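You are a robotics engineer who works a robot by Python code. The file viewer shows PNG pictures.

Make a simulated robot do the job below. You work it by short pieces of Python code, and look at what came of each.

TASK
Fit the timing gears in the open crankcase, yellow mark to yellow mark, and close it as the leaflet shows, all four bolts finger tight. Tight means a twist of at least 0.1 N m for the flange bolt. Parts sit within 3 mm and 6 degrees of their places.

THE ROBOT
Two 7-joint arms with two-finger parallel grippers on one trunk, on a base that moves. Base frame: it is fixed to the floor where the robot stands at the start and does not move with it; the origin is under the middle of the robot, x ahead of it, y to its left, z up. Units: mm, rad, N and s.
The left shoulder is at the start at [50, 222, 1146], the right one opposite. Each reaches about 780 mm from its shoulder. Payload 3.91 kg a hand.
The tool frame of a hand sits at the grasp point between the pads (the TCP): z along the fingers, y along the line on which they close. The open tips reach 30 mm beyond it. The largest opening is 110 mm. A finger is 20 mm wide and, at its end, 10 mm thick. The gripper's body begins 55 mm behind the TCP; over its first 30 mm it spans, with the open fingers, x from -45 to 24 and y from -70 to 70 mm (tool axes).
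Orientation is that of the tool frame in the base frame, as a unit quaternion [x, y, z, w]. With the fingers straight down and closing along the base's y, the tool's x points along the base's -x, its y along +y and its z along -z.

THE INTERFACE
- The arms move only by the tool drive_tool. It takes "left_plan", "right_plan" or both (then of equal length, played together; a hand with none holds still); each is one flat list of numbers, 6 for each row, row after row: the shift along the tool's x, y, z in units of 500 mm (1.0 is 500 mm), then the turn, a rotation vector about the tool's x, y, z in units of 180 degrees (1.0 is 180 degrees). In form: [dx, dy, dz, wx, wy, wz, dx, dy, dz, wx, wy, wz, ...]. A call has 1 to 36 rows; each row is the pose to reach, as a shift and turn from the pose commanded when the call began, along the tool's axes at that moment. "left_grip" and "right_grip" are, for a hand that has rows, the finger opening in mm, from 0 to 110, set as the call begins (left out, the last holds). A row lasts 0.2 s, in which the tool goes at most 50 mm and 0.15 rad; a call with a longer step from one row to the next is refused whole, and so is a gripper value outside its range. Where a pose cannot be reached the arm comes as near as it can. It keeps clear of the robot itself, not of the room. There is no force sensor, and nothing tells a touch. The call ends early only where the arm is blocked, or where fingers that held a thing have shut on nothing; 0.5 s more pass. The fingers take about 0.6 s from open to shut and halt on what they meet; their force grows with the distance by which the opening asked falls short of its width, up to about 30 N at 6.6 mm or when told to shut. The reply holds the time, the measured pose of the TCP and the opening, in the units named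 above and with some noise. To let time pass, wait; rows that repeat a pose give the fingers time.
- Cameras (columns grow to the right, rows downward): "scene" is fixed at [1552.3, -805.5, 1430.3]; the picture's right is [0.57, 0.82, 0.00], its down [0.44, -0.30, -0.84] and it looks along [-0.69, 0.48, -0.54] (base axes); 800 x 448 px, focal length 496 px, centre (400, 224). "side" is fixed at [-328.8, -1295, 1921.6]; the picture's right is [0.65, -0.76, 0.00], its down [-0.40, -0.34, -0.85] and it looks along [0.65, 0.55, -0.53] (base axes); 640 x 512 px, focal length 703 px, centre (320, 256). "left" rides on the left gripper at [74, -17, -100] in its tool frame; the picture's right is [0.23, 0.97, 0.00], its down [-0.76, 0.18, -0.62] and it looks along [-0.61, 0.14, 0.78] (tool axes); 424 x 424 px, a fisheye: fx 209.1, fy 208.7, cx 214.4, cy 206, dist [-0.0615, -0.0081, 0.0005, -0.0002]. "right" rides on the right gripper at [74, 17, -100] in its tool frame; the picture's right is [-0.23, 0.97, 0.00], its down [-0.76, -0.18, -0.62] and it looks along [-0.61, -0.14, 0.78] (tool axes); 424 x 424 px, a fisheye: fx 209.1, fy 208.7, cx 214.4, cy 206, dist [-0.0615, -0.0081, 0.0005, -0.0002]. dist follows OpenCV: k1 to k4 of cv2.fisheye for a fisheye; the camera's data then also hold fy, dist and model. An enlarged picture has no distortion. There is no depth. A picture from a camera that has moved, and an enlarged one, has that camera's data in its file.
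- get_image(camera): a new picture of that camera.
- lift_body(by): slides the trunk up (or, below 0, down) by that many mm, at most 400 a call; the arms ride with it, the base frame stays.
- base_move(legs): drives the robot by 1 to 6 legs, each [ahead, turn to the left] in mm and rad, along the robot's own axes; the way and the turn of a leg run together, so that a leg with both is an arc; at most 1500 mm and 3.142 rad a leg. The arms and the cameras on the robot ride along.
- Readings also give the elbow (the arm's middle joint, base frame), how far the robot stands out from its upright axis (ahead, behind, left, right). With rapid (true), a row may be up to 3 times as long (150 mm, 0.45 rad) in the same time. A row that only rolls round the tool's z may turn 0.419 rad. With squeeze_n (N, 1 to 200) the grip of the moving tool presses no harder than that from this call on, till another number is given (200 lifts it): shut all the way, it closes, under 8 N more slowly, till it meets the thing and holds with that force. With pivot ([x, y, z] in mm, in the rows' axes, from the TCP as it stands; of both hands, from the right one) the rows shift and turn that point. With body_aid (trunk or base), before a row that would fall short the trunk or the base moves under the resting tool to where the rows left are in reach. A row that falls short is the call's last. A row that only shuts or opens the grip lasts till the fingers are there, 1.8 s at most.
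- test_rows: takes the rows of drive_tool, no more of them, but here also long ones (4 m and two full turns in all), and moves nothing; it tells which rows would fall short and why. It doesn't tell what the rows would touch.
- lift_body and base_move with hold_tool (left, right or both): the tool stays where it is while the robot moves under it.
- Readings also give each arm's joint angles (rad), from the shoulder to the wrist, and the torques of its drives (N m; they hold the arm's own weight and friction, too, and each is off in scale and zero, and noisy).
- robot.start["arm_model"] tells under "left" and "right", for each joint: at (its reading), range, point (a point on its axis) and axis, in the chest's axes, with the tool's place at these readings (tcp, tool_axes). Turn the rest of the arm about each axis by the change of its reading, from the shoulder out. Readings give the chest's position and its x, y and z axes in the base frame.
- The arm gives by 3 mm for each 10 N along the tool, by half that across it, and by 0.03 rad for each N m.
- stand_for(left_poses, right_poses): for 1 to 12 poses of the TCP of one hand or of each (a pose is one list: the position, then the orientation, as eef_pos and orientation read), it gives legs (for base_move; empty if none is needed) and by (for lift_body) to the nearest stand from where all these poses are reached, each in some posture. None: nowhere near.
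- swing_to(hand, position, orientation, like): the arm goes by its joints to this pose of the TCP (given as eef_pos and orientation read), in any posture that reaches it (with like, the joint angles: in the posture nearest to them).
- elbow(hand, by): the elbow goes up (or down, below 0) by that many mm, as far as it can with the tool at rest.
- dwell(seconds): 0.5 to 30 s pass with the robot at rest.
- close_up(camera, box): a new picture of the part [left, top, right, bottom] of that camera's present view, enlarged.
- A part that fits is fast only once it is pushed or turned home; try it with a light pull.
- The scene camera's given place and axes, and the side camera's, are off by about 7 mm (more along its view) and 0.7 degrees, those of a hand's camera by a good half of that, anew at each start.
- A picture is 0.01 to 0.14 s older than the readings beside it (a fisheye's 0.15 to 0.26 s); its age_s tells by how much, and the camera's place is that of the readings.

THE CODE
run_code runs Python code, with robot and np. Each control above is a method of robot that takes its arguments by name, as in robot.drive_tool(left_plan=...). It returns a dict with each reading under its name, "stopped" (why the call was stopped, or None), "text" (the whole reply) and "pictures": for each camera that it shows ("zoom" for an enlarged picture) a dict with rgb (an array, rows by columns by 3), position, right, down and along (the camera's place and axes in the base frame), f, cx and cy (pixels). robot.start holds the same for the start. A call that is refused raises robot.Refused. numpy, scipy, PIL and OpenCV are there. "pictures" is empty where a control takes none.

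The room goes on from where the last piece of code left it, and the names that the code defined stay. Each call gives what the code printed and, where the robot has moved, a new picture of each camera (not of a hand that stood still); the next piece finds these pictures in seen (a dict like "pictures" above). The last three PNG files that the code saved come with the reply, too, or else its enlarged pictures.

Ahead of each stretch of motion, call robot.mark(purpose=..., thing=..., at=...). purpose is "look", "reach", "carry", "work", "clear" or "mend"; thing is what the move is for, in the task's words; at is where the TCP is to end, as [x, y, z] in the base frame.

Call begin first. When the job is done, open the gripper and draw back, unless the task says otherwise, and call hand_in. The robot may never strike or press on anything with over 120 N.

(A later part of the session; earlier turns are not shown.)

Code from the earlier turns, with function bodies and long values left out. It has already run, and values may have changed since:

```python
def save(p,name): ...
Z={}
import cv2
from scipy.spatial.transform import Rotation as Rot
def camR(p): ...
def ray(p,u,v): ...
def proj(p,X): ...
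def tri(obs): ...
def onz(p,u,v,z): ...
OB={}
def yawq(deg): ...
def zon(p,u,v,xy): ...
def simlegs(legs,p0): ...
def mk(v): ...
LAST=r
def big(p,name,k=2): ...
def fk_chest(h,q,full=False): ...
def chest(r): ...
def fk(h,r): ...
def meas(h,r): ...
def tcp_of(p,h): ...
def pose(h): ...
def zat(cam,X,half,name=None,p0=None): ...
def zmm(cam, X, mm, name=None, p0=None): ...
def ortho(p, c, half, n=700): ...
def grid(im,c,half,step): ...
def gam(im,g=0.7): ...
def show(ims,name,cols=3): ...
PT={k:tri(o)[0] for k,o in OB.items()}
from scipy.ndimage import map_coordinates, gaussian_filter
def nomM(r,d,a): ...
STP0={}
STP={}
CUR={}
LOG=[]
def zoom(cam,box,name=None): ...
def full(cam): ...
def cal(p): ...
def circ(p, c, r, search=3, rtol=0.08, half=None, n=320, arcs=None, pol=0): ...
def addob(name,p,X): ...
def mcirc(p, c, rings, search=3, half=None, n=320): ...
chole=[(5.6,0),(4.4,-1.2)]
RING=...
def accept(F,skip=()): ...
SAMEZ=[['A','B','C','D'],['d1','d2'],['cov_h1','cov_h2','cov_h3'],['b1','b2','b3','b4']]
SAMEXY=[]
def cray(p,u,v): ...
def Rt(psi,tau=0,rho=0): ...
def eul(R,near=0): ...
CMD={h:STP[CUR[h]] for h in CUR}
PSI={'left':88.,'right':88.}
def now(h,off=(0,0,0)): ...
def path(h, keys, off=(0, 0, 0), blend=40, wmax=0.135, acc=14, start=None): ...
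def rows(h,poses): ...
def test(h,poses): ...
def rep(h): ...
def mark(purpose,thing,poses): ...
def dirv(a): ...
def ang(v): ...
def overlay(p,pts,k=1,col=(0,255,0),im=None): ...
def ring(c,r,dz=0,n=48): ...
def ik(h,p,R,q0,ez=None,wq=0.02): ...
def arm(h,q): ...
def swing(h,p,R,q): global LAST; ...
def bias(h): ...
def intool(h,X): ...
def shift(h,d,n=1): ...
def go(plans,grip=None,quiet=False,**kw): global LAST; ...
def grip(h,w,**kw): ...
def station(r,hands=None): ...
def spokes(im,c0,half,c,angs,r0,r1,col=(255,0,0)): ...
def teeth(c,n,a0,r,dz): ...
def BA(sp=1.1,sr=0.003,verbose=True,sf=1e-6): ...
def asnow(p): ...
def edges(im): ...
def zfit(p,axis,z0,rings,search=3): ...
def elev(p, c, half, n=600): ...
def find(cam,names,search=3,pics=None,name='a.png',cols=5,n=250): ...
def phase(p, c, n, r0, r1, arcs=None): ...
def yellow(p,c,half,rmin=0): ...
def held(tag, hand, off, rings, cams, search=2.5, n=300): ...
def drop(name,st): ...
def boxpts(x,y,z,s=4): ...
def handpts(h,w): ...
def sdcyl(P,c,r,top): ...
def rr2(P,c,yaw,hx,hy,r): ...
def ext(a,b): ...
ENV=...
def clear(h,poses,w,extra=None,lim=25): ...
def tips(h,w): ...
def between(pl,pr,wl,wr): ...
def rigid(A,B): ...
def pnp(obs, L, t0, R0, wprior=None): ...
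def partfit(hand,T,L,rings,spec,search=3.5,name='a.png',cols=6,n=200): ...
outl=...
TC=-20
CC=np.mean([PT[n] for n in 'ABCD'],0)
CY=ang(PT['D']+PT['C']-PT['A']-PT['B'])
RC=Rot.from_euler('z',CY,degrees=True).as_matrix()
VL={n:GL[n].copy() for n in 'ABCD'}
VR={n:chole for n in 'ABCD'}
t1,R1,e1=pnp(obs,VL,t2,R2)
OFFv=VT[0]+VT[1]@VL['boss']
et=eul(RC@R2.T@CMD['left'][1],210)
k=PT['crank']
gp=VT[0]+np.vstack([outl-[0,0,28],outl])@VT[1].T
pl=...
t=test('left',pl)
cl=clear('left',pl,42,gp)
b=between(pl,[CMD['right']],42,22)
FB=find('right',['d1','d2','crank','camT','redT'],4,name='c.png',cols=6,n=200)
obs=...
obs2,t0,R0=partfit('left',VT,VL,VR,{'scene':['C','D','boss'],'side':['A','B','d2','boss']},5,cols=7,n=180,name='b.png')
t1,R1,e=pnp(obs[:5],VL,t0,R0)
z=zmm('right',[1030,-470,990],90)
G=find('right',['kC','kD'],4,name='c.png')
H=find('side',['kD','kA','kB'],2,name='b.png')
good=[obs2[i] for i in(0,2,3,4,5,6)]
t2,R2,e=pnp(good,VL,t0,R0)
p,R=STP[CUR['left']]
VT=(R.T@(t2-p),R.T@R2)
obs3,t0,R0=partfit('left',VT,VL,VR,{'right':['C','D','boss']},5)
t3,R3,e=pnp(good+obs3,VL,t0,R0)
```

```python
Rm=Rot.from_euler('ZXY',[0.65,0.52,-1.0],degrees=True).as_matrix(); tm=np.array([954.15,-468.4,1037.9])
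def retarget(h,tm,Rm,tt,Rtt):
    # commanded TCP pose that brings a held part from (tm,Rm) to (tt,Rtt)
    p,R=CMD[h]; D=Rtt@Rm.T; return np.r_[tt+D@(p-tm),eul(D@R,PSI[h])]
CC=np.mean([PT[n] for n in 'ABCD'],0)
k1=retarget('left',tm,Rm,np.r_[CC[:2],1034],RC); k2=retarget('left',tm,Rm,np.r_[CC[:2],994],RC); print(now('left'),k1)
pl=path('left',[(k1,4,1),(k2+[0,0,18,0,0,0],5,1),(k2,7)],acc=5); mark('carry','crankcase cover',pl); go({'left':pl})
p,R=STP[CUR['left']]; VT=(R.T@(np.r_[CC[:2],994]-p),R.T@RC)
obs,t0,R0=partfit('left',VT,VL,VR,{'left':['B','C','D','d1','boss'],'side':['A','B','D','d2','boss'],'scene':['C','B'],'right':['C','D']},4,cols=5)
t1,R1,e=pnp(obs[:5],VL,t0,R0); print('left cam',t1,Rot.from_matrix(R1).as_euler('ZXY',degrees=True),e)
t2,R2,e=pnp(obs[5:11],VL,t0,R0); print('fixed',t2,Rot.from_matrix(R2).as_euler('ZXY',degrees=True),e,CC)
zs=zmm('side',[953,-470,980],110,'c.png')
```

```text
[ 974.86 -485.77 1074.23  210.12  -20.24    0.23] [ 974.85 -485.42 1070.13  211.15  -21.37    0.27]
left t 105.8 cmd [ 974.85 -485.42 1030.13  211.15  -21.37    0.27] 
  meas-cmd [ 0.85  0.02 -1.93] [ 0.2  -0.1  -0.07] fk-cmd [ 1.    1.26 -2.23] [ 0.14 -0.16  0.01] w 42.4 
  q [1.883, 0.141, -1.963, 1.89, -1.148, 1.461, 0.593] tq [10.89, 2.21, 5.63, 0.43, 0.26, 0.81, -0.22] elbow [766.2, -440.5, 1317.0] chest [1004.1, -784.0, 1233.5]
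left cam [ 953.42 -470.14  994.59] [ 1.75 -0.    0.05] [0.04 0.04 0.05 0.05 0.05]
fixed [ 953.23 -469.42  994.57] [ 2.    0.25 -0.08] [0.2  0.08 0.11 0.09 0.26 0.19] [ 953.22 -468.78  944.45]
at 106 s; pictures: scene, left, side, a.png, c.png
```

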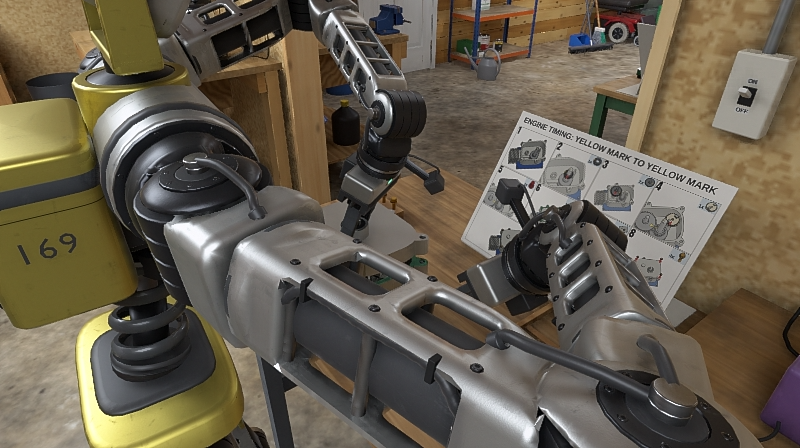

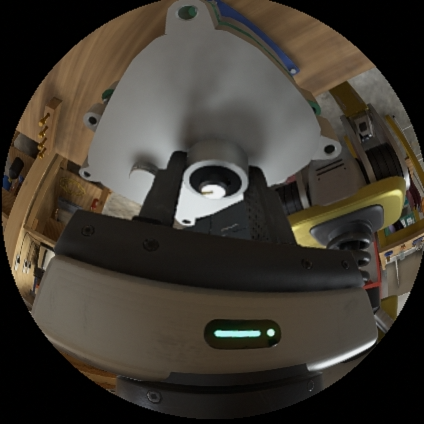

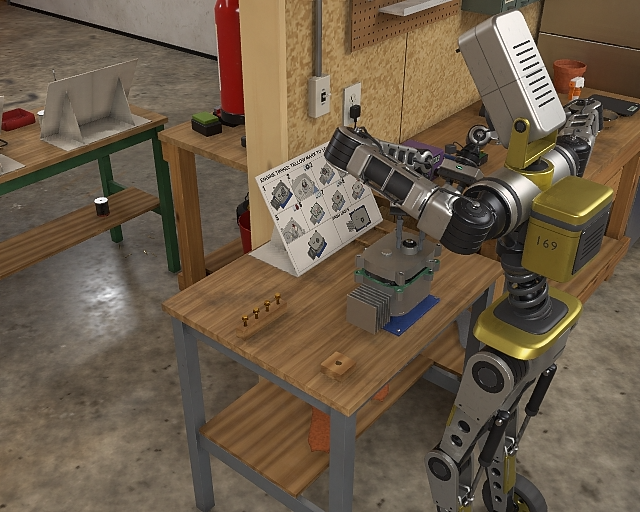

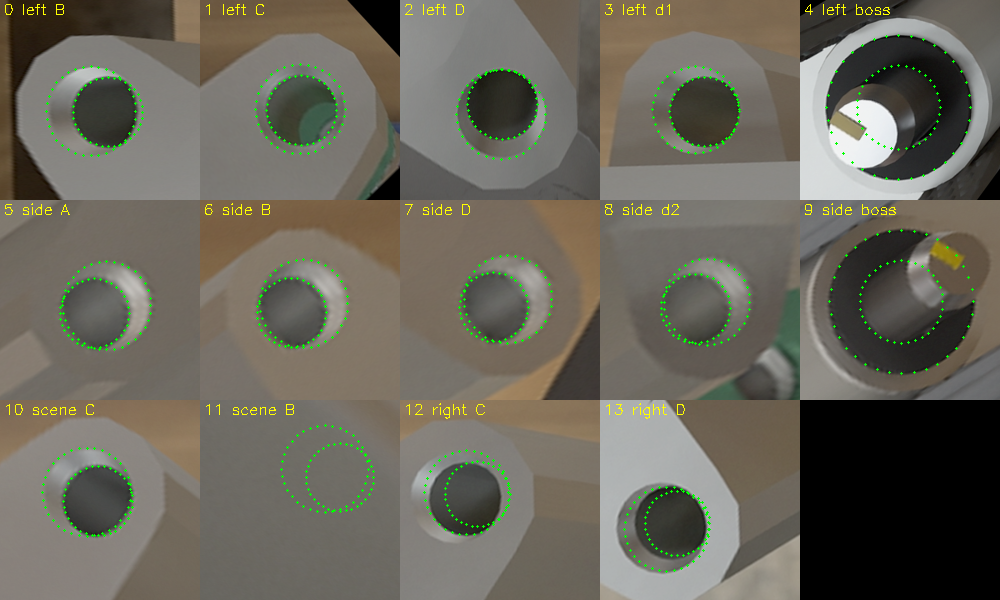

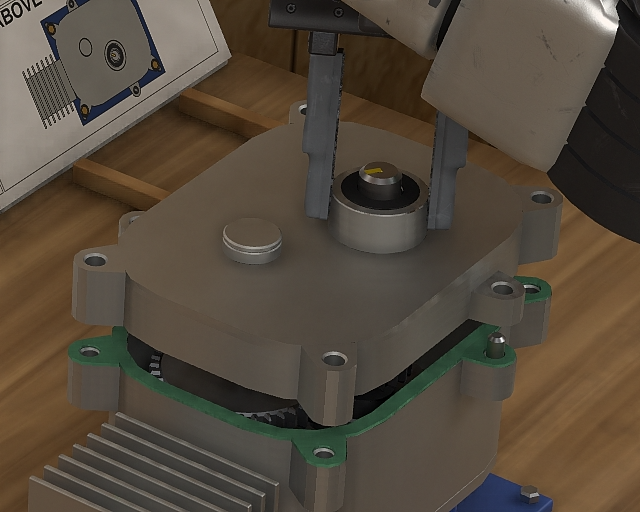

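```python
n0=now('left',OFFv)
pl=path('left',[(n0+[0,0.3,-24.5,-0.1,0,0],3)],OFFv,acc=4); mark('work','crankcase cover',pl); go({'left':pl})
p,R=STP[CUR['left']]; VT=(R.T@(np.r_[CC[:2],974]-p),R.T@RC)
obs,t0,R0=partfit('left',VT,VL,VR,{'side':['A','B','D','d2','boss','C'],'scene':['C']},4,cols=7,n=180)
t2,R2,e=pnp(obs,VL,t0,R0); print('fixed',t2,Rot.from_matrix(R2).as_euler('ZXY',degrees=True),e,CC)
zs=zmm('side',[953,-470,970],110,'c.png')
```

```text
left t 107.8 cmd [ 974.86 -485.13 1005.63  211.05  -21.37    0.27] 
  meas-cmd [1.34 1.03 1.77] [ 0.04 -0.02 -0.07] fk-cmd [1.27 0.88 1.89] [ 0.1  -0.06  0.17] w 42.4 
  q [1.841, 0.127, -1.997, 1.876, -1.19, 1.431, 0.597] tq [7.94, -0.12, 3.03, -0.56, -0.31, -0.15, -0.12] elbow [772.1, -439.0, 1306.3] chest [1004.6, -785.2, 1234.1]
fixed [ 953.17 -469.12  973.82] [1.96 0.1  0.06] [0.12 0.03 0.16 0.09 0.21 0.07 0.14] [ 953.22 -468.78  944.45]
at 108 s; pictures: scene, left, side, a.png, c.png
```

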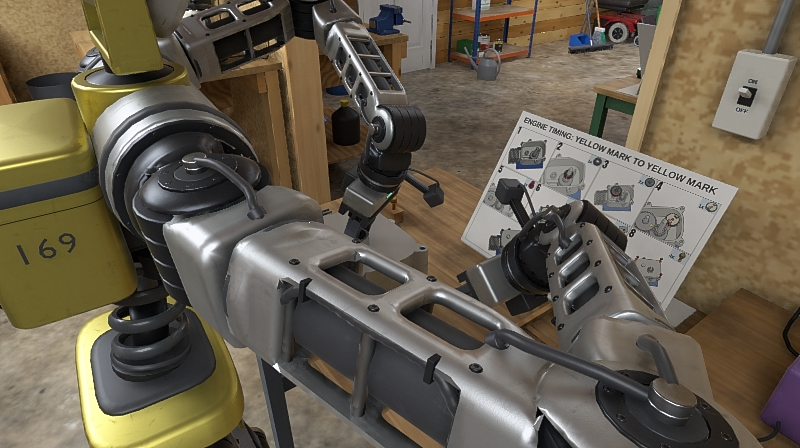

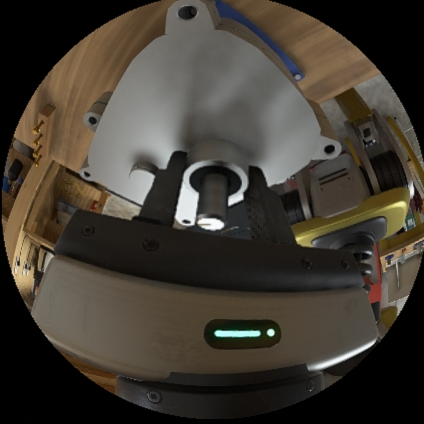

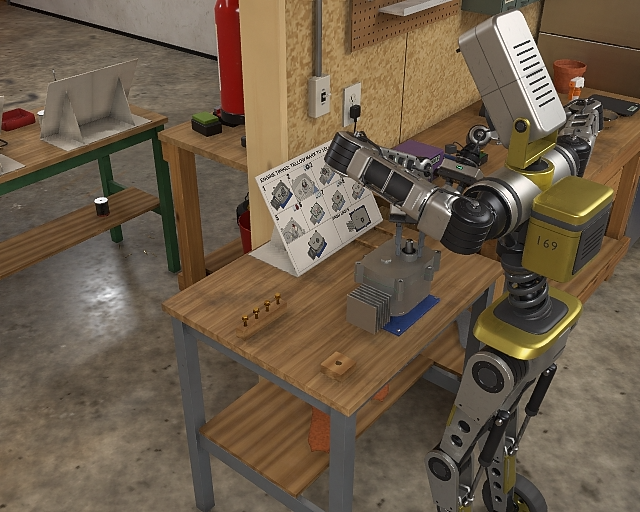

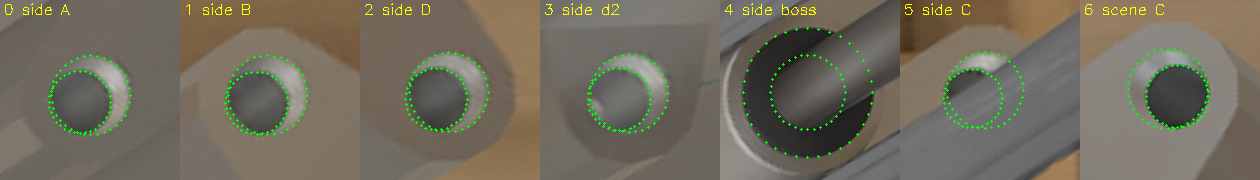

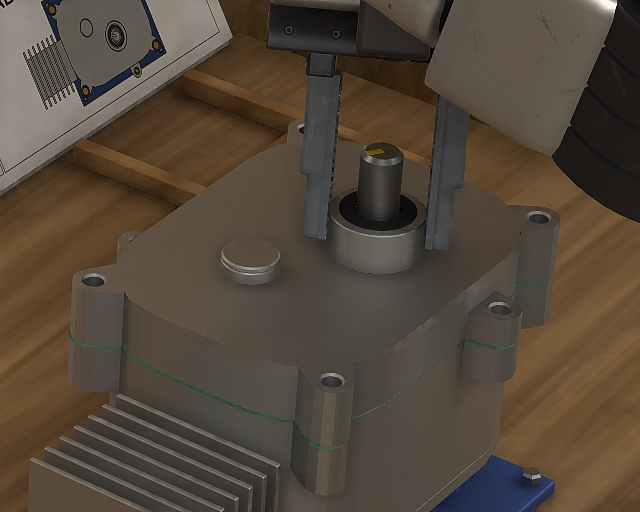

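```python
def hexfit(p,c,search=2.5,af=12.0,n=300,a0=None):
    # top face of a hex head: centre, and direction of a flat's normal
    c=np.array(c,float); half=13; N=440; k=(N-1)/2/half
    im=ortho(p,c,half,N); g=gaussian_filter(np.log(im[...,:2].astype(float)+12),(0.12*k,0.12*k,0)); gy,gx=np.gradient(g,axis=(0,1))
    ts=np.tile(np.linspace(-2.6,2.6,7),6); ks=np.repeat(np.arange(6)*60.,7)
    def pts(X,Y,A,S):
        a=np.radians(A[:,None]+ks); cs,sn=np.cos(a),np.sin(a); r=(af/2+S)[:,None]; return X[:,None]+r*cs-ts*sn,Y[:,None]+r*sn+ts*cs,cs,sn
    def score(X,Y,A,S,order=0):
        x,y,cs,sn=pts(X,Y,A,S); u=(x+half)*k;v=(half-y)*k
        d=np.stack([map_coordinates(gx[...,i],[v,u],order=order)*cs-map_coordinates(gy[...,i],[v,u],order=order)*sn for i in range(2)])*k
        return np.sqrt(np.sqrt(np.sqrt((d**2).mean(0))+0.01)).mean(1)
    s=np.arange(-search,search+.01,0.2); G=[a.ravel() for a in np.meshgrid(s,s,np.arange(0,60,3.) if a0 is None else a0+np.arange(-9,10,3.),[-.2,0,.2])]; i=score(*G).argmax(); b=[a[i] for a in G]
    s=np.arange(-.2,.21,.05); G=[a.ravel() for a in np.meshgrid(s+b[0],s+b[1],s*12+b[2],s+b[3])]; i=score(*G,order=1).argmax(); b=[a[i] for a in G]
    o=cv2.resize(gam(im),(n,n),interpolation=cv2.INTER_AREA); kk=(n-1)/2/half; x,y,_,_=pts(*[np.array([v]) for v in b])
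    for q in zip(x[0],y[0]): cv2.circle(o,(int(round((q[0]+half)*kk)),int(round((half-q[1])*kk))),1,(0,255,0),-1)
    return c+[b[0],b[1],0],b[2]%60,b[3],o
ims=[]
for n in('b1','b2','b3','b4'):
    for z in [Z['sc_cov'],Z['si_cov']]+([Z['L1_'+n]] if 'L1_'+n in Z else []):
        c,a,ds,o=hexfit(z,PT[n],2,n=240); ims.append(o); print(n,z['cam'],c,round(a,1),round(ds,2))
show(ims,'a.png',5)
show([elev(Z['sc_cov'],PT['b4']-[0,0,20],26,520),elev(Z['si_cov'],PT['b4']-[0,0,20],26,520)],'b.png')
```

```text
b1 scene [ 610.77 -257.63  877.62] 4.2 -0.1
b1 side [ 612.02 -259.18  877.62] 60.0 0.4
b1 left [ 611.47 -258.73  877.62] 1.2 -0.4
b2 scene [ 650.46 -256.56  877.62] 0.6 -0.4
b2 side [ 653.06 -256.46  877.62] 1.8 -0.4
b3 scene [ 692.84 -257.05  877.61] 3.6 0.4
b3 side [ 691.74 -256.9   877.61] 58.8 0.4
b4 scene [ 732.53 -256.11  877.61] 6.0 0.3
b4 side [ 731.63 -255.76  877.61] 0.6 0.4
b4 left [ 732.68 -254.76  877.61] 0.6 0.2
at 108 s; pictures: a.png, b.png
```

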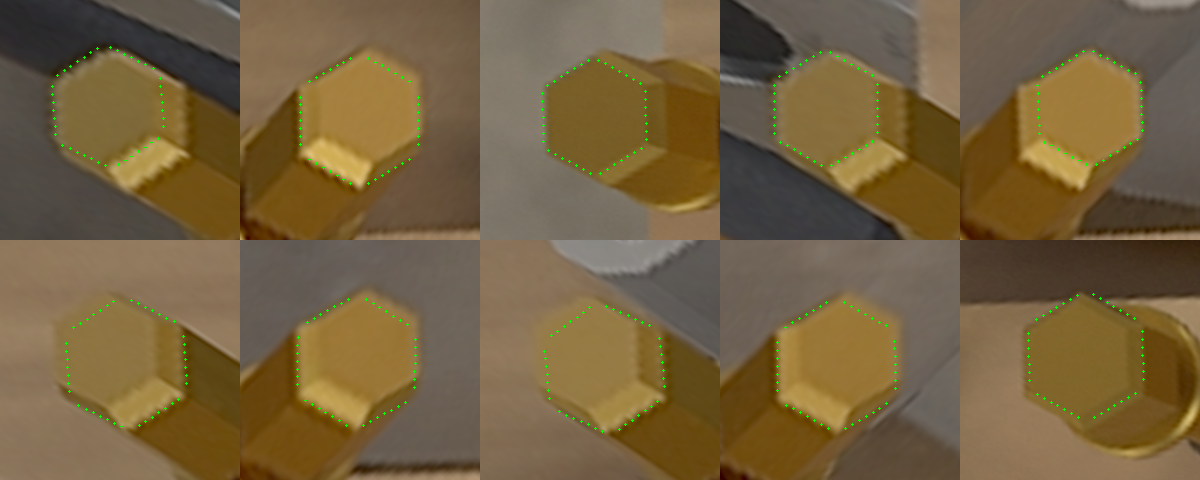

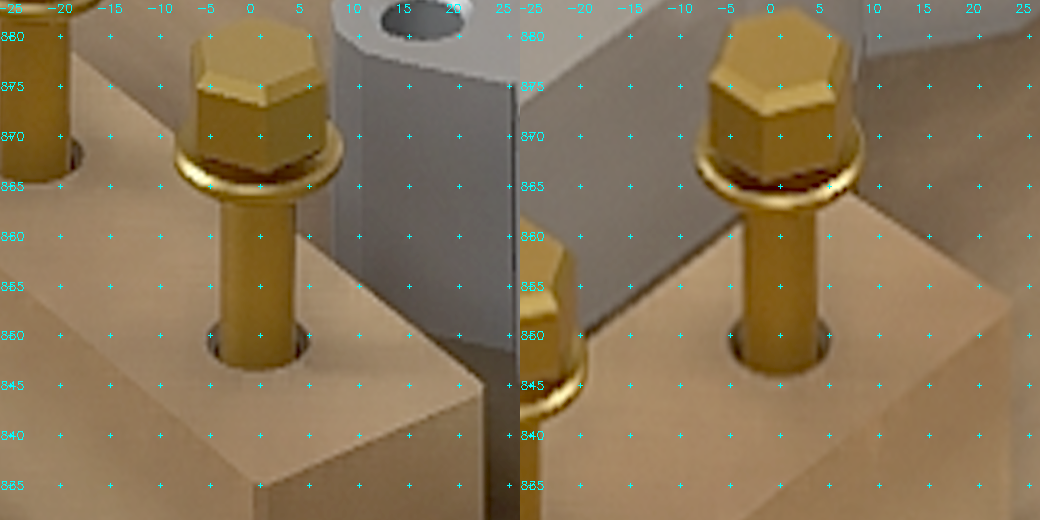

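```python
for n in('wall','hub','camshaft','lugs','dowels'): ENV.pop(n,None)
ENV['case']=lambda P:np.minimum(ext(rr2(P,CC,CY,96,73,10),P[:,2]-974),sdcyl(P,PT['crank'],21.5,995))
OFFb=np.array([0,0,23.]); n0=now('left',OFFb); b4=PT['b4']
kl=[(n0+[8,5,85,0,0,0],25,25),([800,-270,1040,305,-4,0],42,80),(np.r_[b4+[1,40,50],331.7,0,0],30)]
pl=path('left',kl,OFFb,acc=10); t=test('left',pl); cl=clear('left',pl,54); print(len(pl),t,cl)
assert 'every' in t and min(v[0] for k_,v in cl.items() if k_!='case')>8 and cl['case'][1]<2
robot.mark(purpose='clear',thing='crankcase cover',at=[float(v) for v in CMD['left'][0]+[8,5,85]])
go({'left':shift('left',[0,0,2.5])},{'left':54},quiet=True)
pl=path('left',kl,OFFb,acc=10); robot.mark(purpose='reach',thing='flange bolt',at=[float(v) for v in b4+[0,0,73]]); go({'left':pl})
r0=LAST; r=robot.base_move(legs=[[-40,0]]); LAST=r; station(r); print(r['text'])
c0,C0_=chest(r0); c1,C1_=chest(r); D=C1_@C0_.T; D=Rot.from_rotvec([0,0,Rot.from_matrix(D).as_rotvec()[2]]).as_matrix()
for h in CMD: CMD[h]=(CMD[h][0]+np.r_[(meas(h,r)[0]-meas(h,r0)[0])[:2],0],D@CMD[h][1]); rep(h)
```

```text
23 every row is in reach {'crank': (16.5, 0), 'case': (4.5, 0)}
left t 113.6 cmd [ 733.03 -215.16  950.61  331.7     0.     -0.  ] 
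  meas-cmd [ 0.47  0.86 -1.31] [ 0.39  0.14 -0.05] fk-cmd [ 1.28  0.12 -0.6 ] [ 0.36  0.1  -0.03] w 54.2 
  q [1.679, 0.579, -2.175, 1.073, -1.21, 1.143, 1.497] tq [12.74, -1.13, 3.4, -0.97, -0.12, 0.07, -0.27] elbow [641.1, -465.2, 1253.2] chest [1005.1, -786.0, 1235.1]
t: 114.9
left_eef_pos: [732.4, -252.8, 950.0]
left_orientation: [0.246, 0.969, 0.003, -0.001]
left_gripper_width: 54.2
left_joint angles: [1.679, 0.579, -2.173, 1.073, -1.21, 1.143, 1.496]
left_joint torques: [12.67, -0.85, 3.42, -0.99, -0.19, 0.07, -0.23]
left_elbow: [639.5, -507.3, 1252.6]
right_eef_pos: [1209.0, -488.8, 1030.1]
right_orientation: [-0.001, 0.934, -0.001, -0.357]
right_gripper_width: 22.1
right_joint angles: [1.635, 1.347, -1.871, 2.131, -1.037, 0.922, -1.096]
right_joint torques: [7.23, -0.71, 4.49, -0.31, 0.47, -0.27, -0.06]
right_elbow: [1515.8, -706.7, 1233.4]
trunk travel left (down, up): [-477.0, 5.0]
robot x, y, heading: [1003.3, -828.6, 1.541]
stands out: [623.0, 293.0, 442.0, 573.0]
chest position: [1003.5, -824.4, 1235.8]
chest axes: [[0.0319, 0.9995, -0.0005], [-0.9995, 0.0319, 0.0], [0.0, 0.0005, 1.0]]
left t 114.9 cmd [ 731.93 -253.66  950.61  331.7     0.     -0.  ] 
  meas-cmd [ 0.47  0.86 -0.61] [ 0.36  0.03 -0.19] fk-cmd [1.36 0.38 0.27] [ 0.39  0.01 -0.1 ] w 54.2 
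  q [1.679, 0.579, -2.173, 1.073, -1.21, 1.143, 1.496] tq [12.67, -0.85, 3.42, -0.99, -0.19, 0.07, -0.23] elbow [639.5, -507.3, 1252.6] chest [1003.5, -824.4, 1235.8]
right t 114.9 cmd [1207.5 -489.3 1030.     0.    42.    -0. ] 
  meas-cmd [1.5 0.5 0.1] [-0.07 -0.16  0.15] fk-cmd [1.84 0.59 1.56] [ 0.05 -0.24  0.1 ] w 22.1 
  q [1.635, 1.347, -1.871, 2.131, -1.037, 0.922, -1.096] tq [7.23, -0.71, 4.49, -0.31, 0.47, -0.27, -0.06] elbow [1515.8, -706.7, 1233.4] chest [1003.5, -824.4, 1235.8]
at 115 s; pictures: scene, right, left, side
```

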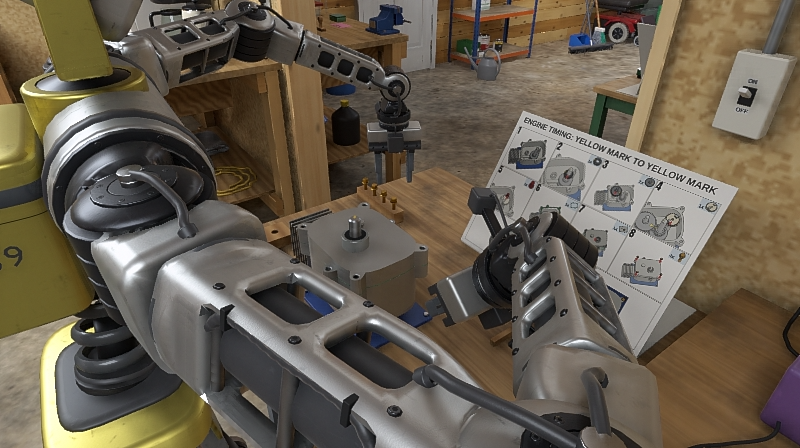

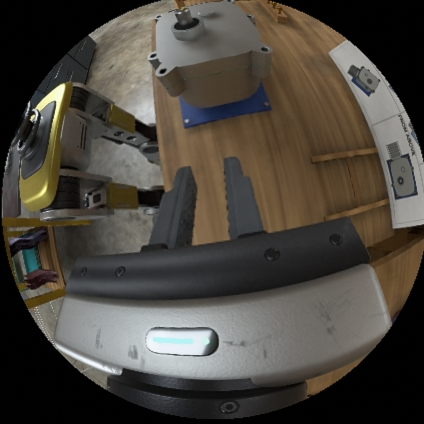

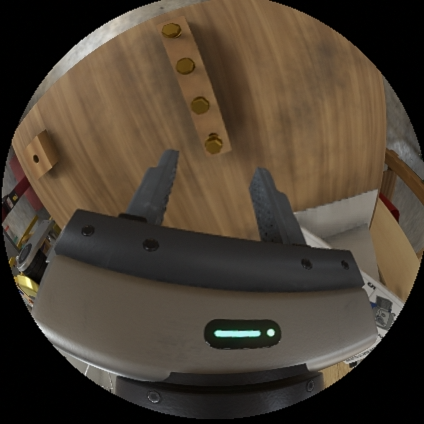

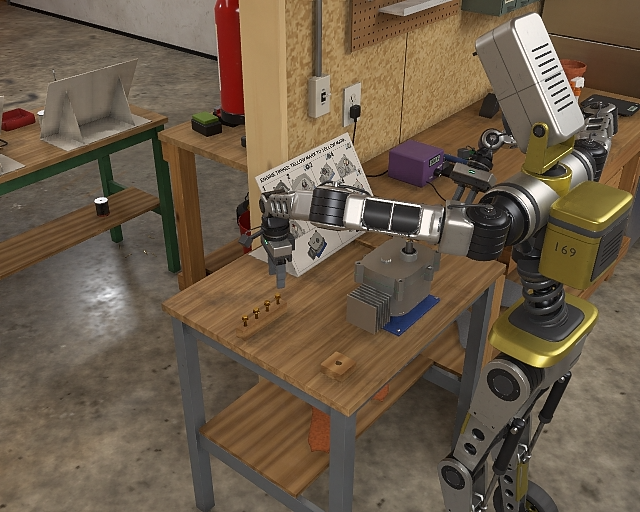

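```python
def hexfit(p,c,search=2.5,n=300,a0=None,skipdirs=()):
    # hex head (top face, chamfer, near side of flange): centre of the top, and direction of a flat's normal
    c=np.array(c,float); half=17; N=520; k=(N-1)/2/half; o=cal(p)['position']; va=ang(o-c)
    im=ortho(p,c,half,N); g=gaussian_filter(np.log(im[...,:2].astype(float)+12),(0.12*k,0.12*k,0)); gy,gx=np.gradient(g,axis=(0,1))
    def model(A):
        X=[];Nn=[]
        for i in range(6):
            a=A+60*i
            if any(abs((a-s+180)%360-180)<25 for s in skipdirs): continue
            for r,dz,w in((5.6,0,2.5),(6.5,-.9,3)):
                if dz and (o-c)@dirv(a)+(o-c)[2]<0: continue
                for t in np.linspace(-w,w,6): X.append(r*dirv(a)+t*dirv(a+90)+[0,0,dz]);Nn.append(dirv(a)[:2])
        X=c+np.array(X); X=o+(X-o)*((c[2]-o[2])/(X[:,2]-o[2]))[:,None]; return (X-c)[:,:2],np.array(Nn)
    def best(xs,ys,As,order):
        X,Y=[a.ravel() for a in np.meshgrid(xs,ys)]; B=(-1,)
        for A in As:
            Q,Nn=model(A); u=(X[:,None]+Q[:,0]+half)*k;v=(half-Y[:,None]-Q[:,1])*k
            d=np.stack([map_coordinates(gx[...,i],[v,u],order=order)*Nn[:,0]-map_coordinates(gy[...,i],[v,u],order=order)*Nn[:,1] for i in range(2)])*k
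            s=np.sqrt(np.sqrt(np.sqrt((d**2).mean(0))+0.01)).mean(1); i=s.argmax(); B=max(B,(s[i],X[i],Y[i],A))
        return B
    s=np.arange(-search,search+.01,0.15); b=best(s,s,np.arange(0,60,3.) if a0 is None else a0+np.arange(-9,10,3.),0)
    s=np.arange(-.2,.21,.04); b=best(s+b[1],s+b[2],s*12+b[3],1)
    im=cv2.resize(gam(im),(n,n),interpolation=cv2.INTER_AREA); kk=(n-1)/2/half
    for q in model(b[3])[0]+b[1:3]: cv2.circle(im,(int(round((q[0]+half)*kk)),int(round((half-q[1])*kk))),0,(0,255,0),-1)
    return c+[b[1],b[2],0],b[3],b[0],im
def bolts(names,cams,n=240,name='a.png',search=3):
    ims=[]
    for cam in cams:
        for k_ in names:
            z=zmm(cam,PT[k_],18); c,a,s,o=hexfit(z,PT[k_],search,n=n,a0=1.7); ims.append(o); addob(k_,z,c); print(k_,cam,c,(c-PT[k_])[:2],round(a,1),round(s,2))
    show(ims,name,4)
bolts(['b1','b2','b3','b4'],['left','scene','side'])
for n in 'ABCD': PT['h'+n]=np.r_[PT[n][:2],973.9]; RING['h'+n]=chole
SAMEZ.append(['hA','hB','hC','hD']); HN=['hA','hB','hC','hD']
accept(find('scene',HN,2,name='b.png',n=200)); accept(find('side',HN,2,name='c.png',n=200))
BA(verbose=False)
for n in('b1','b2','b3','b4'): print(n,PT[n])
for n in 'ABCD': print(n,PT['h'+n],PT['h'+n]-PT[n])
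print(bias('left'),eul(STP[CUR['left']][1],330))
```

```text
b1 left [ 612.14 -256.76  877.62] [0.07 2.32] 1.2 0.87
b2 left [ 652.19 -255.7   877.62] [0.23 2.06] 1.2 0.77
b3 left [ 692.21 -254.7   877.61] [0.07 1.95] 1.2 0.84
b4 left [ 732.22 -253.62  877.61] [0.19 1.54] 1.2 0.85
b1 scene [ 611.02 -258.14  877.62] [-1.05  0.94] -1.3 0.73
b2 scene [ 651.02 -256.97  877.62] [-0.94  0.79] -0.8 0.73
b3 scene [ 691.02 -255.79  877.61] [-1.12  0.86] 3.1 0.64
b4 scene [ 731.1  -254.64  877.61] [-0.93  0.52] 2.7 0.68
b1 side [ 612.93 -258.07  877.62] [0.86 1.01] 0.3 0.76
b2 side [ 652.82 -256.97  877.62] [0.86 0.79] 0.1 0.72
b3 side [ 692.74 -255.79  877.61] [0.6  0.86] 1.7 0.72
b4 side [ 732.78 -254.64  877.61] [0.75 0.52] 0.7 0.72
hA [ 869.  -534.1  973.9] d [-0.56 -0.32] dr -0.05
hB [ 865.19 -408.94  973.9 ] d [-0.72 -0.16] dr -0.05
hC [1036.38 -403.41  973.9 ] d [-0.48  0.36] dr 0.00
hD [1040.25 -528.64  973.9 ] d [-0.28  0.12] dr 0.00
hA [ 870.04 -534.22  973.9 ] d [ 0.48 -0.44] dr -0.02
hB [ 865.99 -409.14  973.9 ] d [ 0.08 -0.36] dr -0.07
hC [1036.78 -403.77  973.9 ] d [-0.08  0.  ] dr -0.13
hD [1040.77 -528.8   973.9 ] d [ 0.24 -0.04] dr -0.10
cost 69.6 n 296 f% [-0.  0. -0. -0.] AD 171.05 AB 125.06 worst [(('tool', 'scene', ('left', -1)), 1.65), (('tool', 'side', ('right', 4)), 1.27), (('tool', 'scene', ('right', -1)), 0.98), (('g_A', 'side', None), 0.93), (('tool', 'scene', ('left', -1)), 0.85)]
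b1 [ 612.2  -258.52  878.22]
b2 [ 652.17 -257.41  878.22]
b3 [ 692.11 -256.32  878.22]
b4 [ 732.05 -255.19  878.22]
A [ 869.6  -534.32  974.13] [ 0.06 -0.6  29.74]
B [ 865.69 -409.2   974.13] [-0.22 -0.49 29.73]
C [1036.69 -403.71  974.12] [-0.18  0.02 29.68]
D [1040.54 -528.84  974.12] [ 0.02 -0.11 29.68]
[ 0.43 -0.65 -0.37] [331.59   0.18  -0.27]
at 115 s; pictures: a.png, b.png, c.png
```

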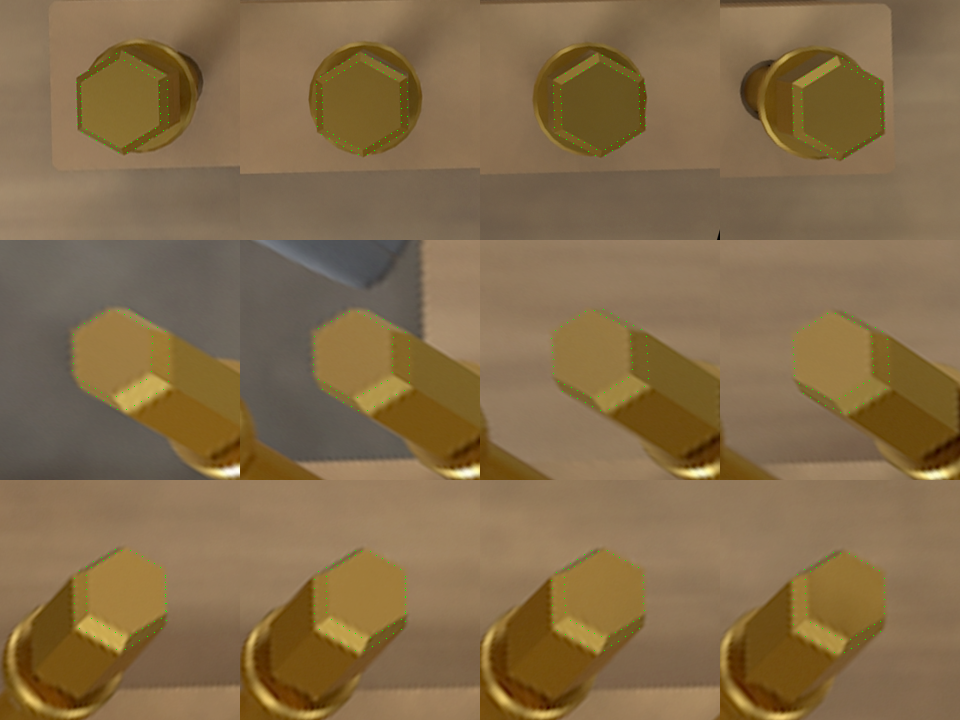

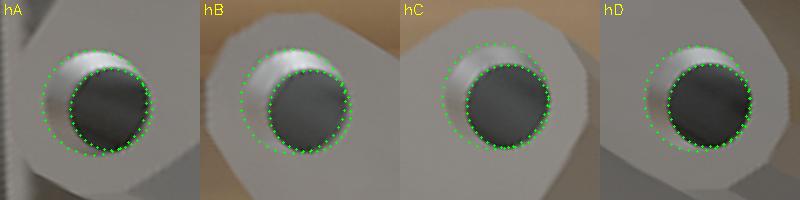

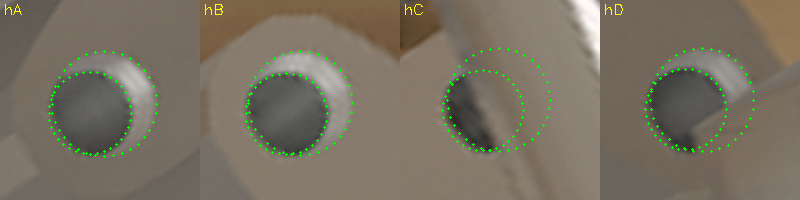

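```python
b=bias('left'); pl=path('left',[(np.r_[PT['b4']-b-[0,.6,0],331.5,0,0],16)],OFFb,acc=8); mark('reach','flange bolt',pl); go({'left':pl},{'left':24})
bolts(['b1','b2','b3','b4'],['left']); BA(verbose=False)
print(intool('left',PT['b4']),eul(STP[CUR['left']][1],330))
show([overlay(zmm('scene',PT['b4'],22),tips('left',24),1)],'b.png')
```

```text
left t 116.3 cmd [ 731.62 -255.14  901.59  331.5     0.     -0.  ] 
  meas-cmd [ 1.08 -1.26 -1.99] [0.25 0.05 0.01] fk-cmd [ 0.16 -2.87 -1.2 ] [ 0.3  -0.05  0.08] w 24.3 
  q [1.566, 0.545, -2.171, 1.0, -1.22, 1.066, 1.473] tq [13.51, -0.17, 3.7, -0.62, -0.16, -0.12, -0.22] elbow [650.8, -501.0, 1226.0] chest [1002.1, -826.8, 1234.9]
b1 left [ 614.3  -258.41  878.22] [2.1  0.11] 2.2 0.82
b2 left [ 652.73 -257.45  878.22] [ 0.56 -0.04] 1.7 0.71
b3 left [ 692.41 -256.54  878.22] [ 0.3  -0.22] 1.7 0.76
b4 left [ 731.22 -255.45  878.22] [-0.83 -0.26] 0.7 0.83
cost 75.5 n 300 f% [-0.  0. -0. -0.] AD 171.05 AB 125.06 worst [(('tool', 'scene', ('left', -1)), 1.65), (('tool', 'side', ('right', 4)), 1.28), (('tool', 'scene', ('right', -1)), 1.02), (('g_A', 'side', None), 0.93), (('tool', 'scene', ('left', -1)), 0.89)]
[ 0.37  0.43 23.71] [331.57   0.26  -0.15]
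at 116 s; pictures: scene, left, side, a.png, b.png
```

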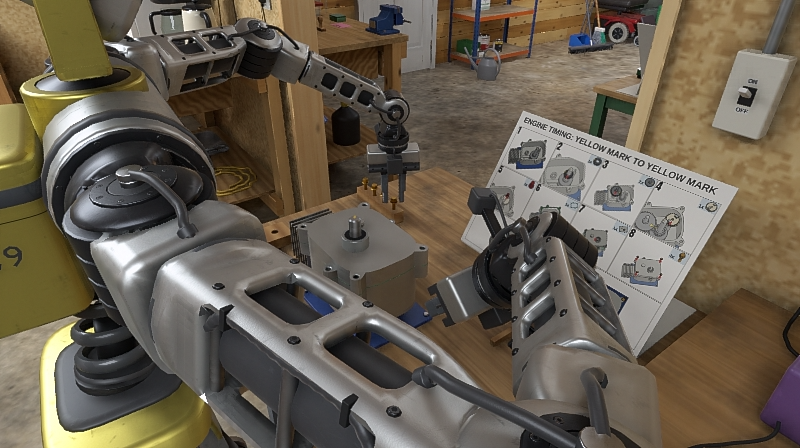

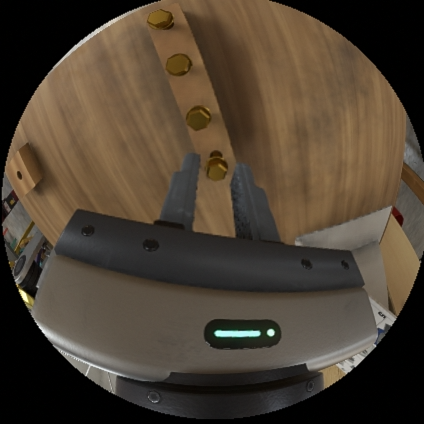

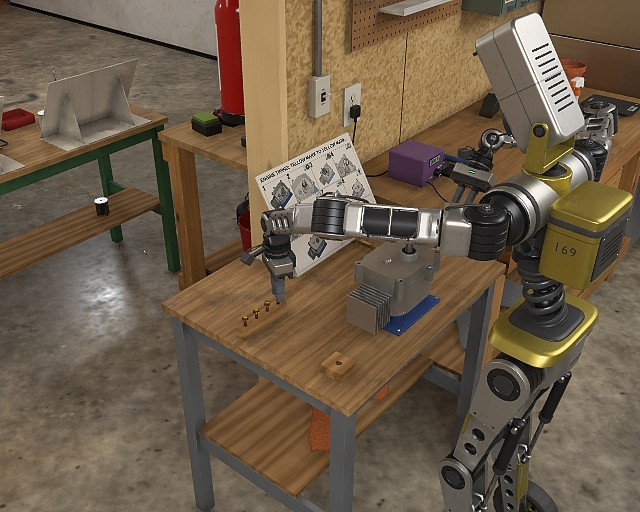

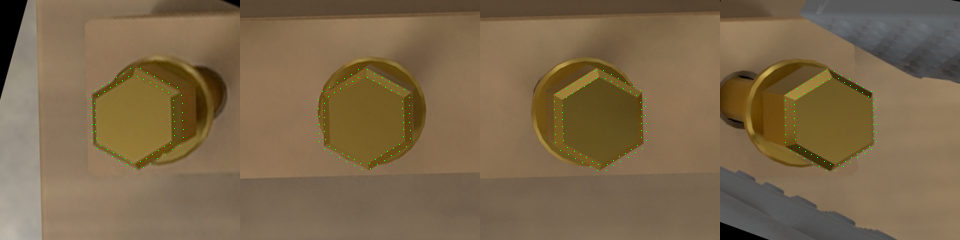

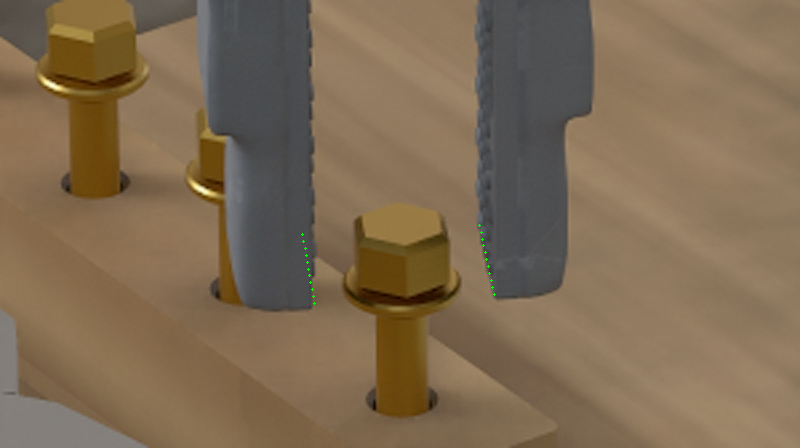

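```python
z=OB['b2'][-1][0]; c=onz(cal(z),*OB['b2'][-1][1:],PT['b2'][2]); z4=OB['b4'][-1][0]; c4=onz(cal(z4),*OB['b4'][-1][1:],PT['b4'][2])
show([grid(gam(ortho(z,c,10,600)),[0,0],10,2),grid(gam(ortho(z4,c4,10,600)),[0,0],10,2)],'a.png'); print(cal(z)['position']-c,cal(z4)['position']-c4)
grip('left',0)
z=zmm('left',PT['b4']-[0,0,8],20); big(gam(z['rgb']),'b.png',1.5); zmm('scene',PT['b4']-[0,0,10],24,'c.png')
```

```text
[ 11.07  18.71 125.12] [-68.96  16.57 125.13]
left t 116.9 cmd [ 731.62 -255.14  901.59  331.5     0.     -0.  ] 
  meas-cmd [ 1.18 -1.26 -1.69] [0.36 0.03 0.01] fk-cmd [ 0.26 -2.94 -1.15] [ 0.31 -0.05  0.08] w 13.4 
  q [1.566, 0.545, -2.171, 1.0, -1.22, 1.066, 1.473] tq [13.39, 0.03, 2.89, -0.46, -0.26, -0.01, -0.21] elbow [650.8, -501.0, 1226.0] chest [1002.2, -826.9, 1234.9]
at 117 s; pictures: scene, left, side, a.png, b.png, c.png
```

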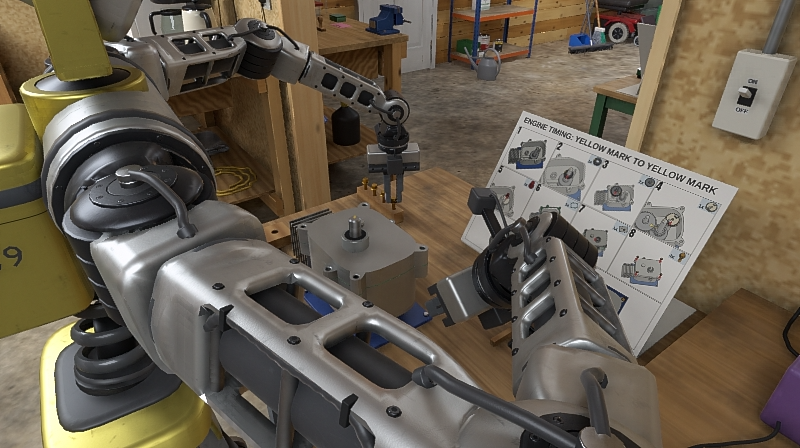

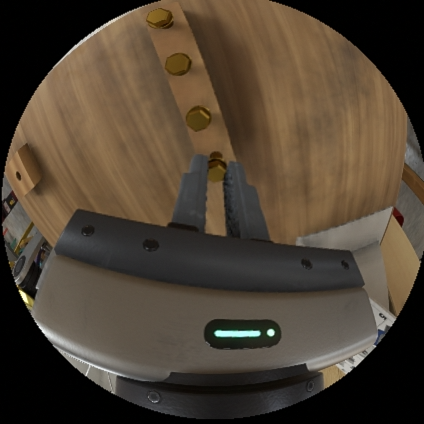

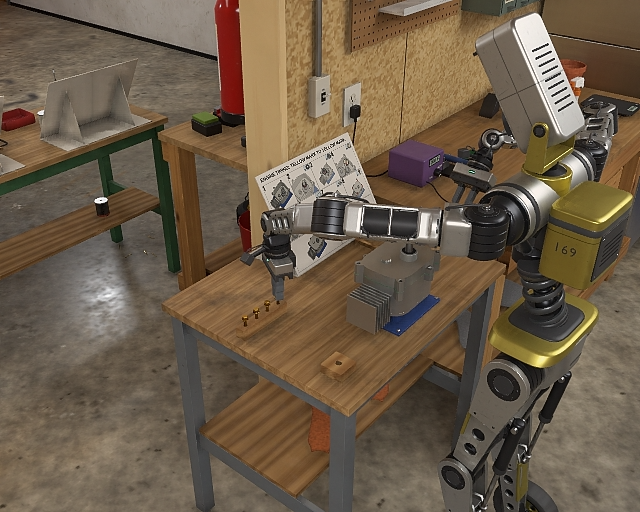

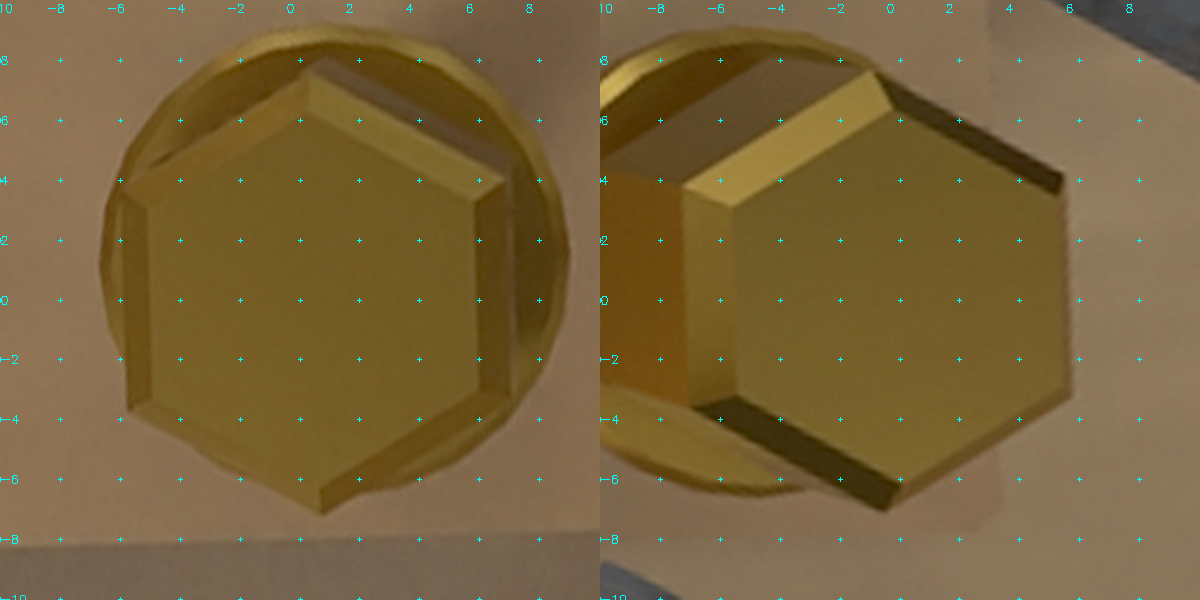

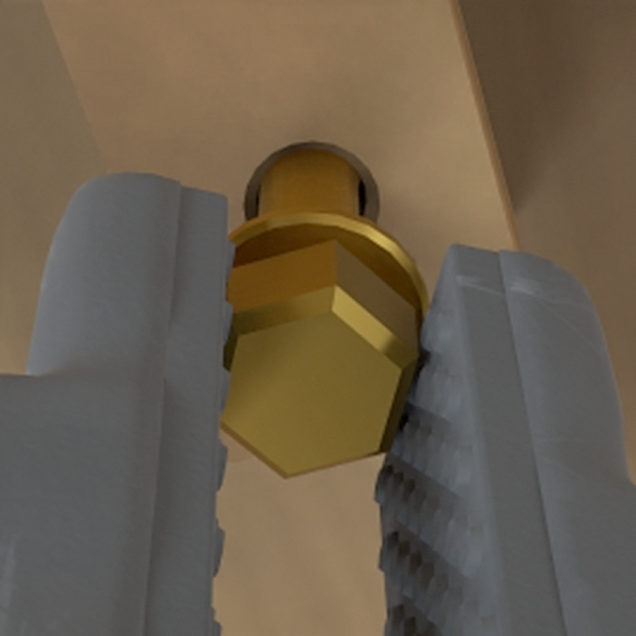

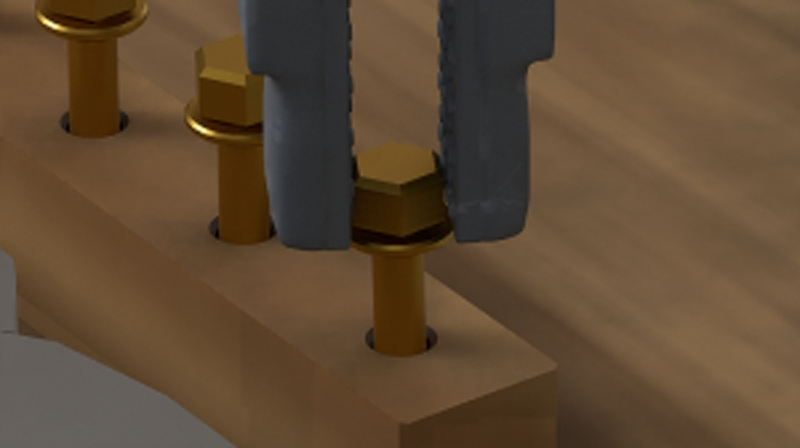

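```python
import inspect,types
hexfit.__code__  # update the head model: top across flats 11, chamfer 1 x 1.2
def hexfit(p,c,search=2.5,n=300,a0=None,skipdirs=()):
    c=np.array(c,float); half=17; N=520; k=(N-1)/2/half; o=cal(p)['position']
    im=ortho(p,c,half,N); g=gaussian_filter(np.log(im[...,:2].astype(float)+12),(0.14*k,0.14*k,0)); gy,gx=np.gradient(g,axis=(0,1))
    def model(A):
        X=[];Nn=[]
        for i in range(6):
            a=A+60*i
            if any(abs((a-s+180)%360-180)<25 for s in skipdirs): continue
            for r,dz,w in((5.5,0,2.5),(6.5,-1.2,3)):
                if dz and 1.2*(o-c)@dirv(a)+(o-c)[2]<0: continue
                for t in np.linspace(-w,w,6): X.append(r*dirv(a)+t*dirv(a+90)+[0,0,dz]);Nn.append(dirv(a)[:2])
        X=c+np.array(X); X=o+(X-o)*((c[2]-o[2])/(X[:,2]-o[2]))[:,None]; return (X-c)[:,:2],np.array(Nn)
    def best(xs,ys,As,order):
        X,Y=[a.ravel() for a in np.meshgrid(xs,ys)]; B=(-1,)
        for A in As:
            Q,Nn=model(A); u=(X[:,None]+Q[:,0]+half)*k;v=(half-Y[:,None]-Q[:,1])*k
            d=np.stack([map_coordinates(gx[...,i],[v,u],order=order)*Nn[:,0]-map_coordinates(gy[...,i],[v,u],order=order)*Nn[:,1] for i in range(2)])*k
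            s=np.sqrt(np.sqrt(np.sqrt((d**2).mean(0))+0.01)).mean(1); i=s.argmax(); B=max(B,(s[i],X[i],Y[i],A))
        return B
    s=np.arange(-search,search+.01,0.12); b=best(s,s,np.arange(0,60,3.) if a0 is None else a0+np.arange(-9,10,3.),0)
    s=np.arange(-.2,.21,.04); b=best(s+b[1],s+b[2],s*12+b[3],1)
    im=cv2.resize(gam(im),(n,n),interpolation=cv2.INTER_AREA); kk=(n-1)/2/half
    for q in model(b[3])[0]+b[1:3]: cv2.circle(im,(int(round((q[0]+half)*kk)),int(round((half-q[1])*kk))),0,(0,255,0),-1)
    return c+[b[1],b[2],0],b[3],b[0],im
for n in('b1','b2','b3','b4'):
    for o in list(OB[n]): addob(n,o[0],hexfit(o[0],PT[n],1.2,a0=1.7)[0])
BA(verbose=False); print([PT[n] for n in('b1','b2','b3','b4')])
BOLT=np.vstack([ring([0,0,z],4,n=8) for z in(60,70,82)])
def carry_bolt(hn,psi,ztop=1037,via=None):
    n0=now('left',OFFb); H=PT[hn]; via=np.r_[0.62*n0[:2]+0.38*H[:2]] if via is None else np.array(via,float); zc=1062 if hn in('hA','hB','hC') else 1062
    pl=path('left',[(n0+[0,0,48,0,0,0],14,14),(np.r_[via,zc,n0[3]+.5*(psi-n0[3]),0,0],42,70),(np.r_[H[:2],zc,psi,0,0],40,14),(np.r_[H[:2],ztop,psi,0,0],12)],OFFb,acc=10)
    t=test('left',pl); cl=clear('left',pl,13,BOLT); b=between(pl,[CMD['right']],13,22); print(len(pl),t,cl,b.min())
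    assert 'every' in t and min(v[0] for k_,v in cl.items() if k_ not in('bolts','table'))>-6 and b.min()>30
    mark('carry','flange bolt',pl); go({'left':pl})
carry_bolt('hB',365)
H=PT['hB']; X=H+[0,0,32]
show([elev(zmm(cam,X,48),X,36,600) for cam in('scene','side')],'a.png'); z=zmm('left',X,30); big(gam(z['rgb']),'b.png',1.5)
```

```text
cost 72.4 n 300 f% [-0.  0. -0. -0.] AD 171.05 AB 125.06 worst [(('tool', 'scene', ('left', -1)), 1.66), (('tool', 'side', ('right', 4)), 1.28), (('tool', 'scene', ('right', -1)), 1.03), (('g_A', 'side', None), 0.93), (('tool', 'scene', ('left', -1)), 0.88)]
[array([ 612.39, -258.55,  878.24]), array([ 652.28, -257.43,  878.24]), array([ 692.15, -256.34,  878.24]), array([ 732.  , -255.24,  878.24])]
14 every row is in reach {'bolts': (-9.4, 3), 'table': (4.5, 0), 'case': (4.0, 13)} 281.0
left t 120.1 cmd [ 865.72 -409.23 1060.    365.      0.     -0.  ] 
  meas-cmd [ 0.48 -0.67 -1.1 ] [ 0.45  0.13 -0.3 ] fk-cmd [ 0.01 -2.75 -1.24] [ 0.28  0.14 -0.26] w 13.4 
  q [2.121, 0.607, -2.206, 1.927, -1.232, 1.161, 2.791] tq [9.51, -0.81, 4.21, -0.54, -0.3, -0.07, -0.27] elbow [631.5, -538.9, 1358.9] chest [1002.2, -826.9, 1234.9]
at 120 s; pictures: scene, left, side, a.png, b.png
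```

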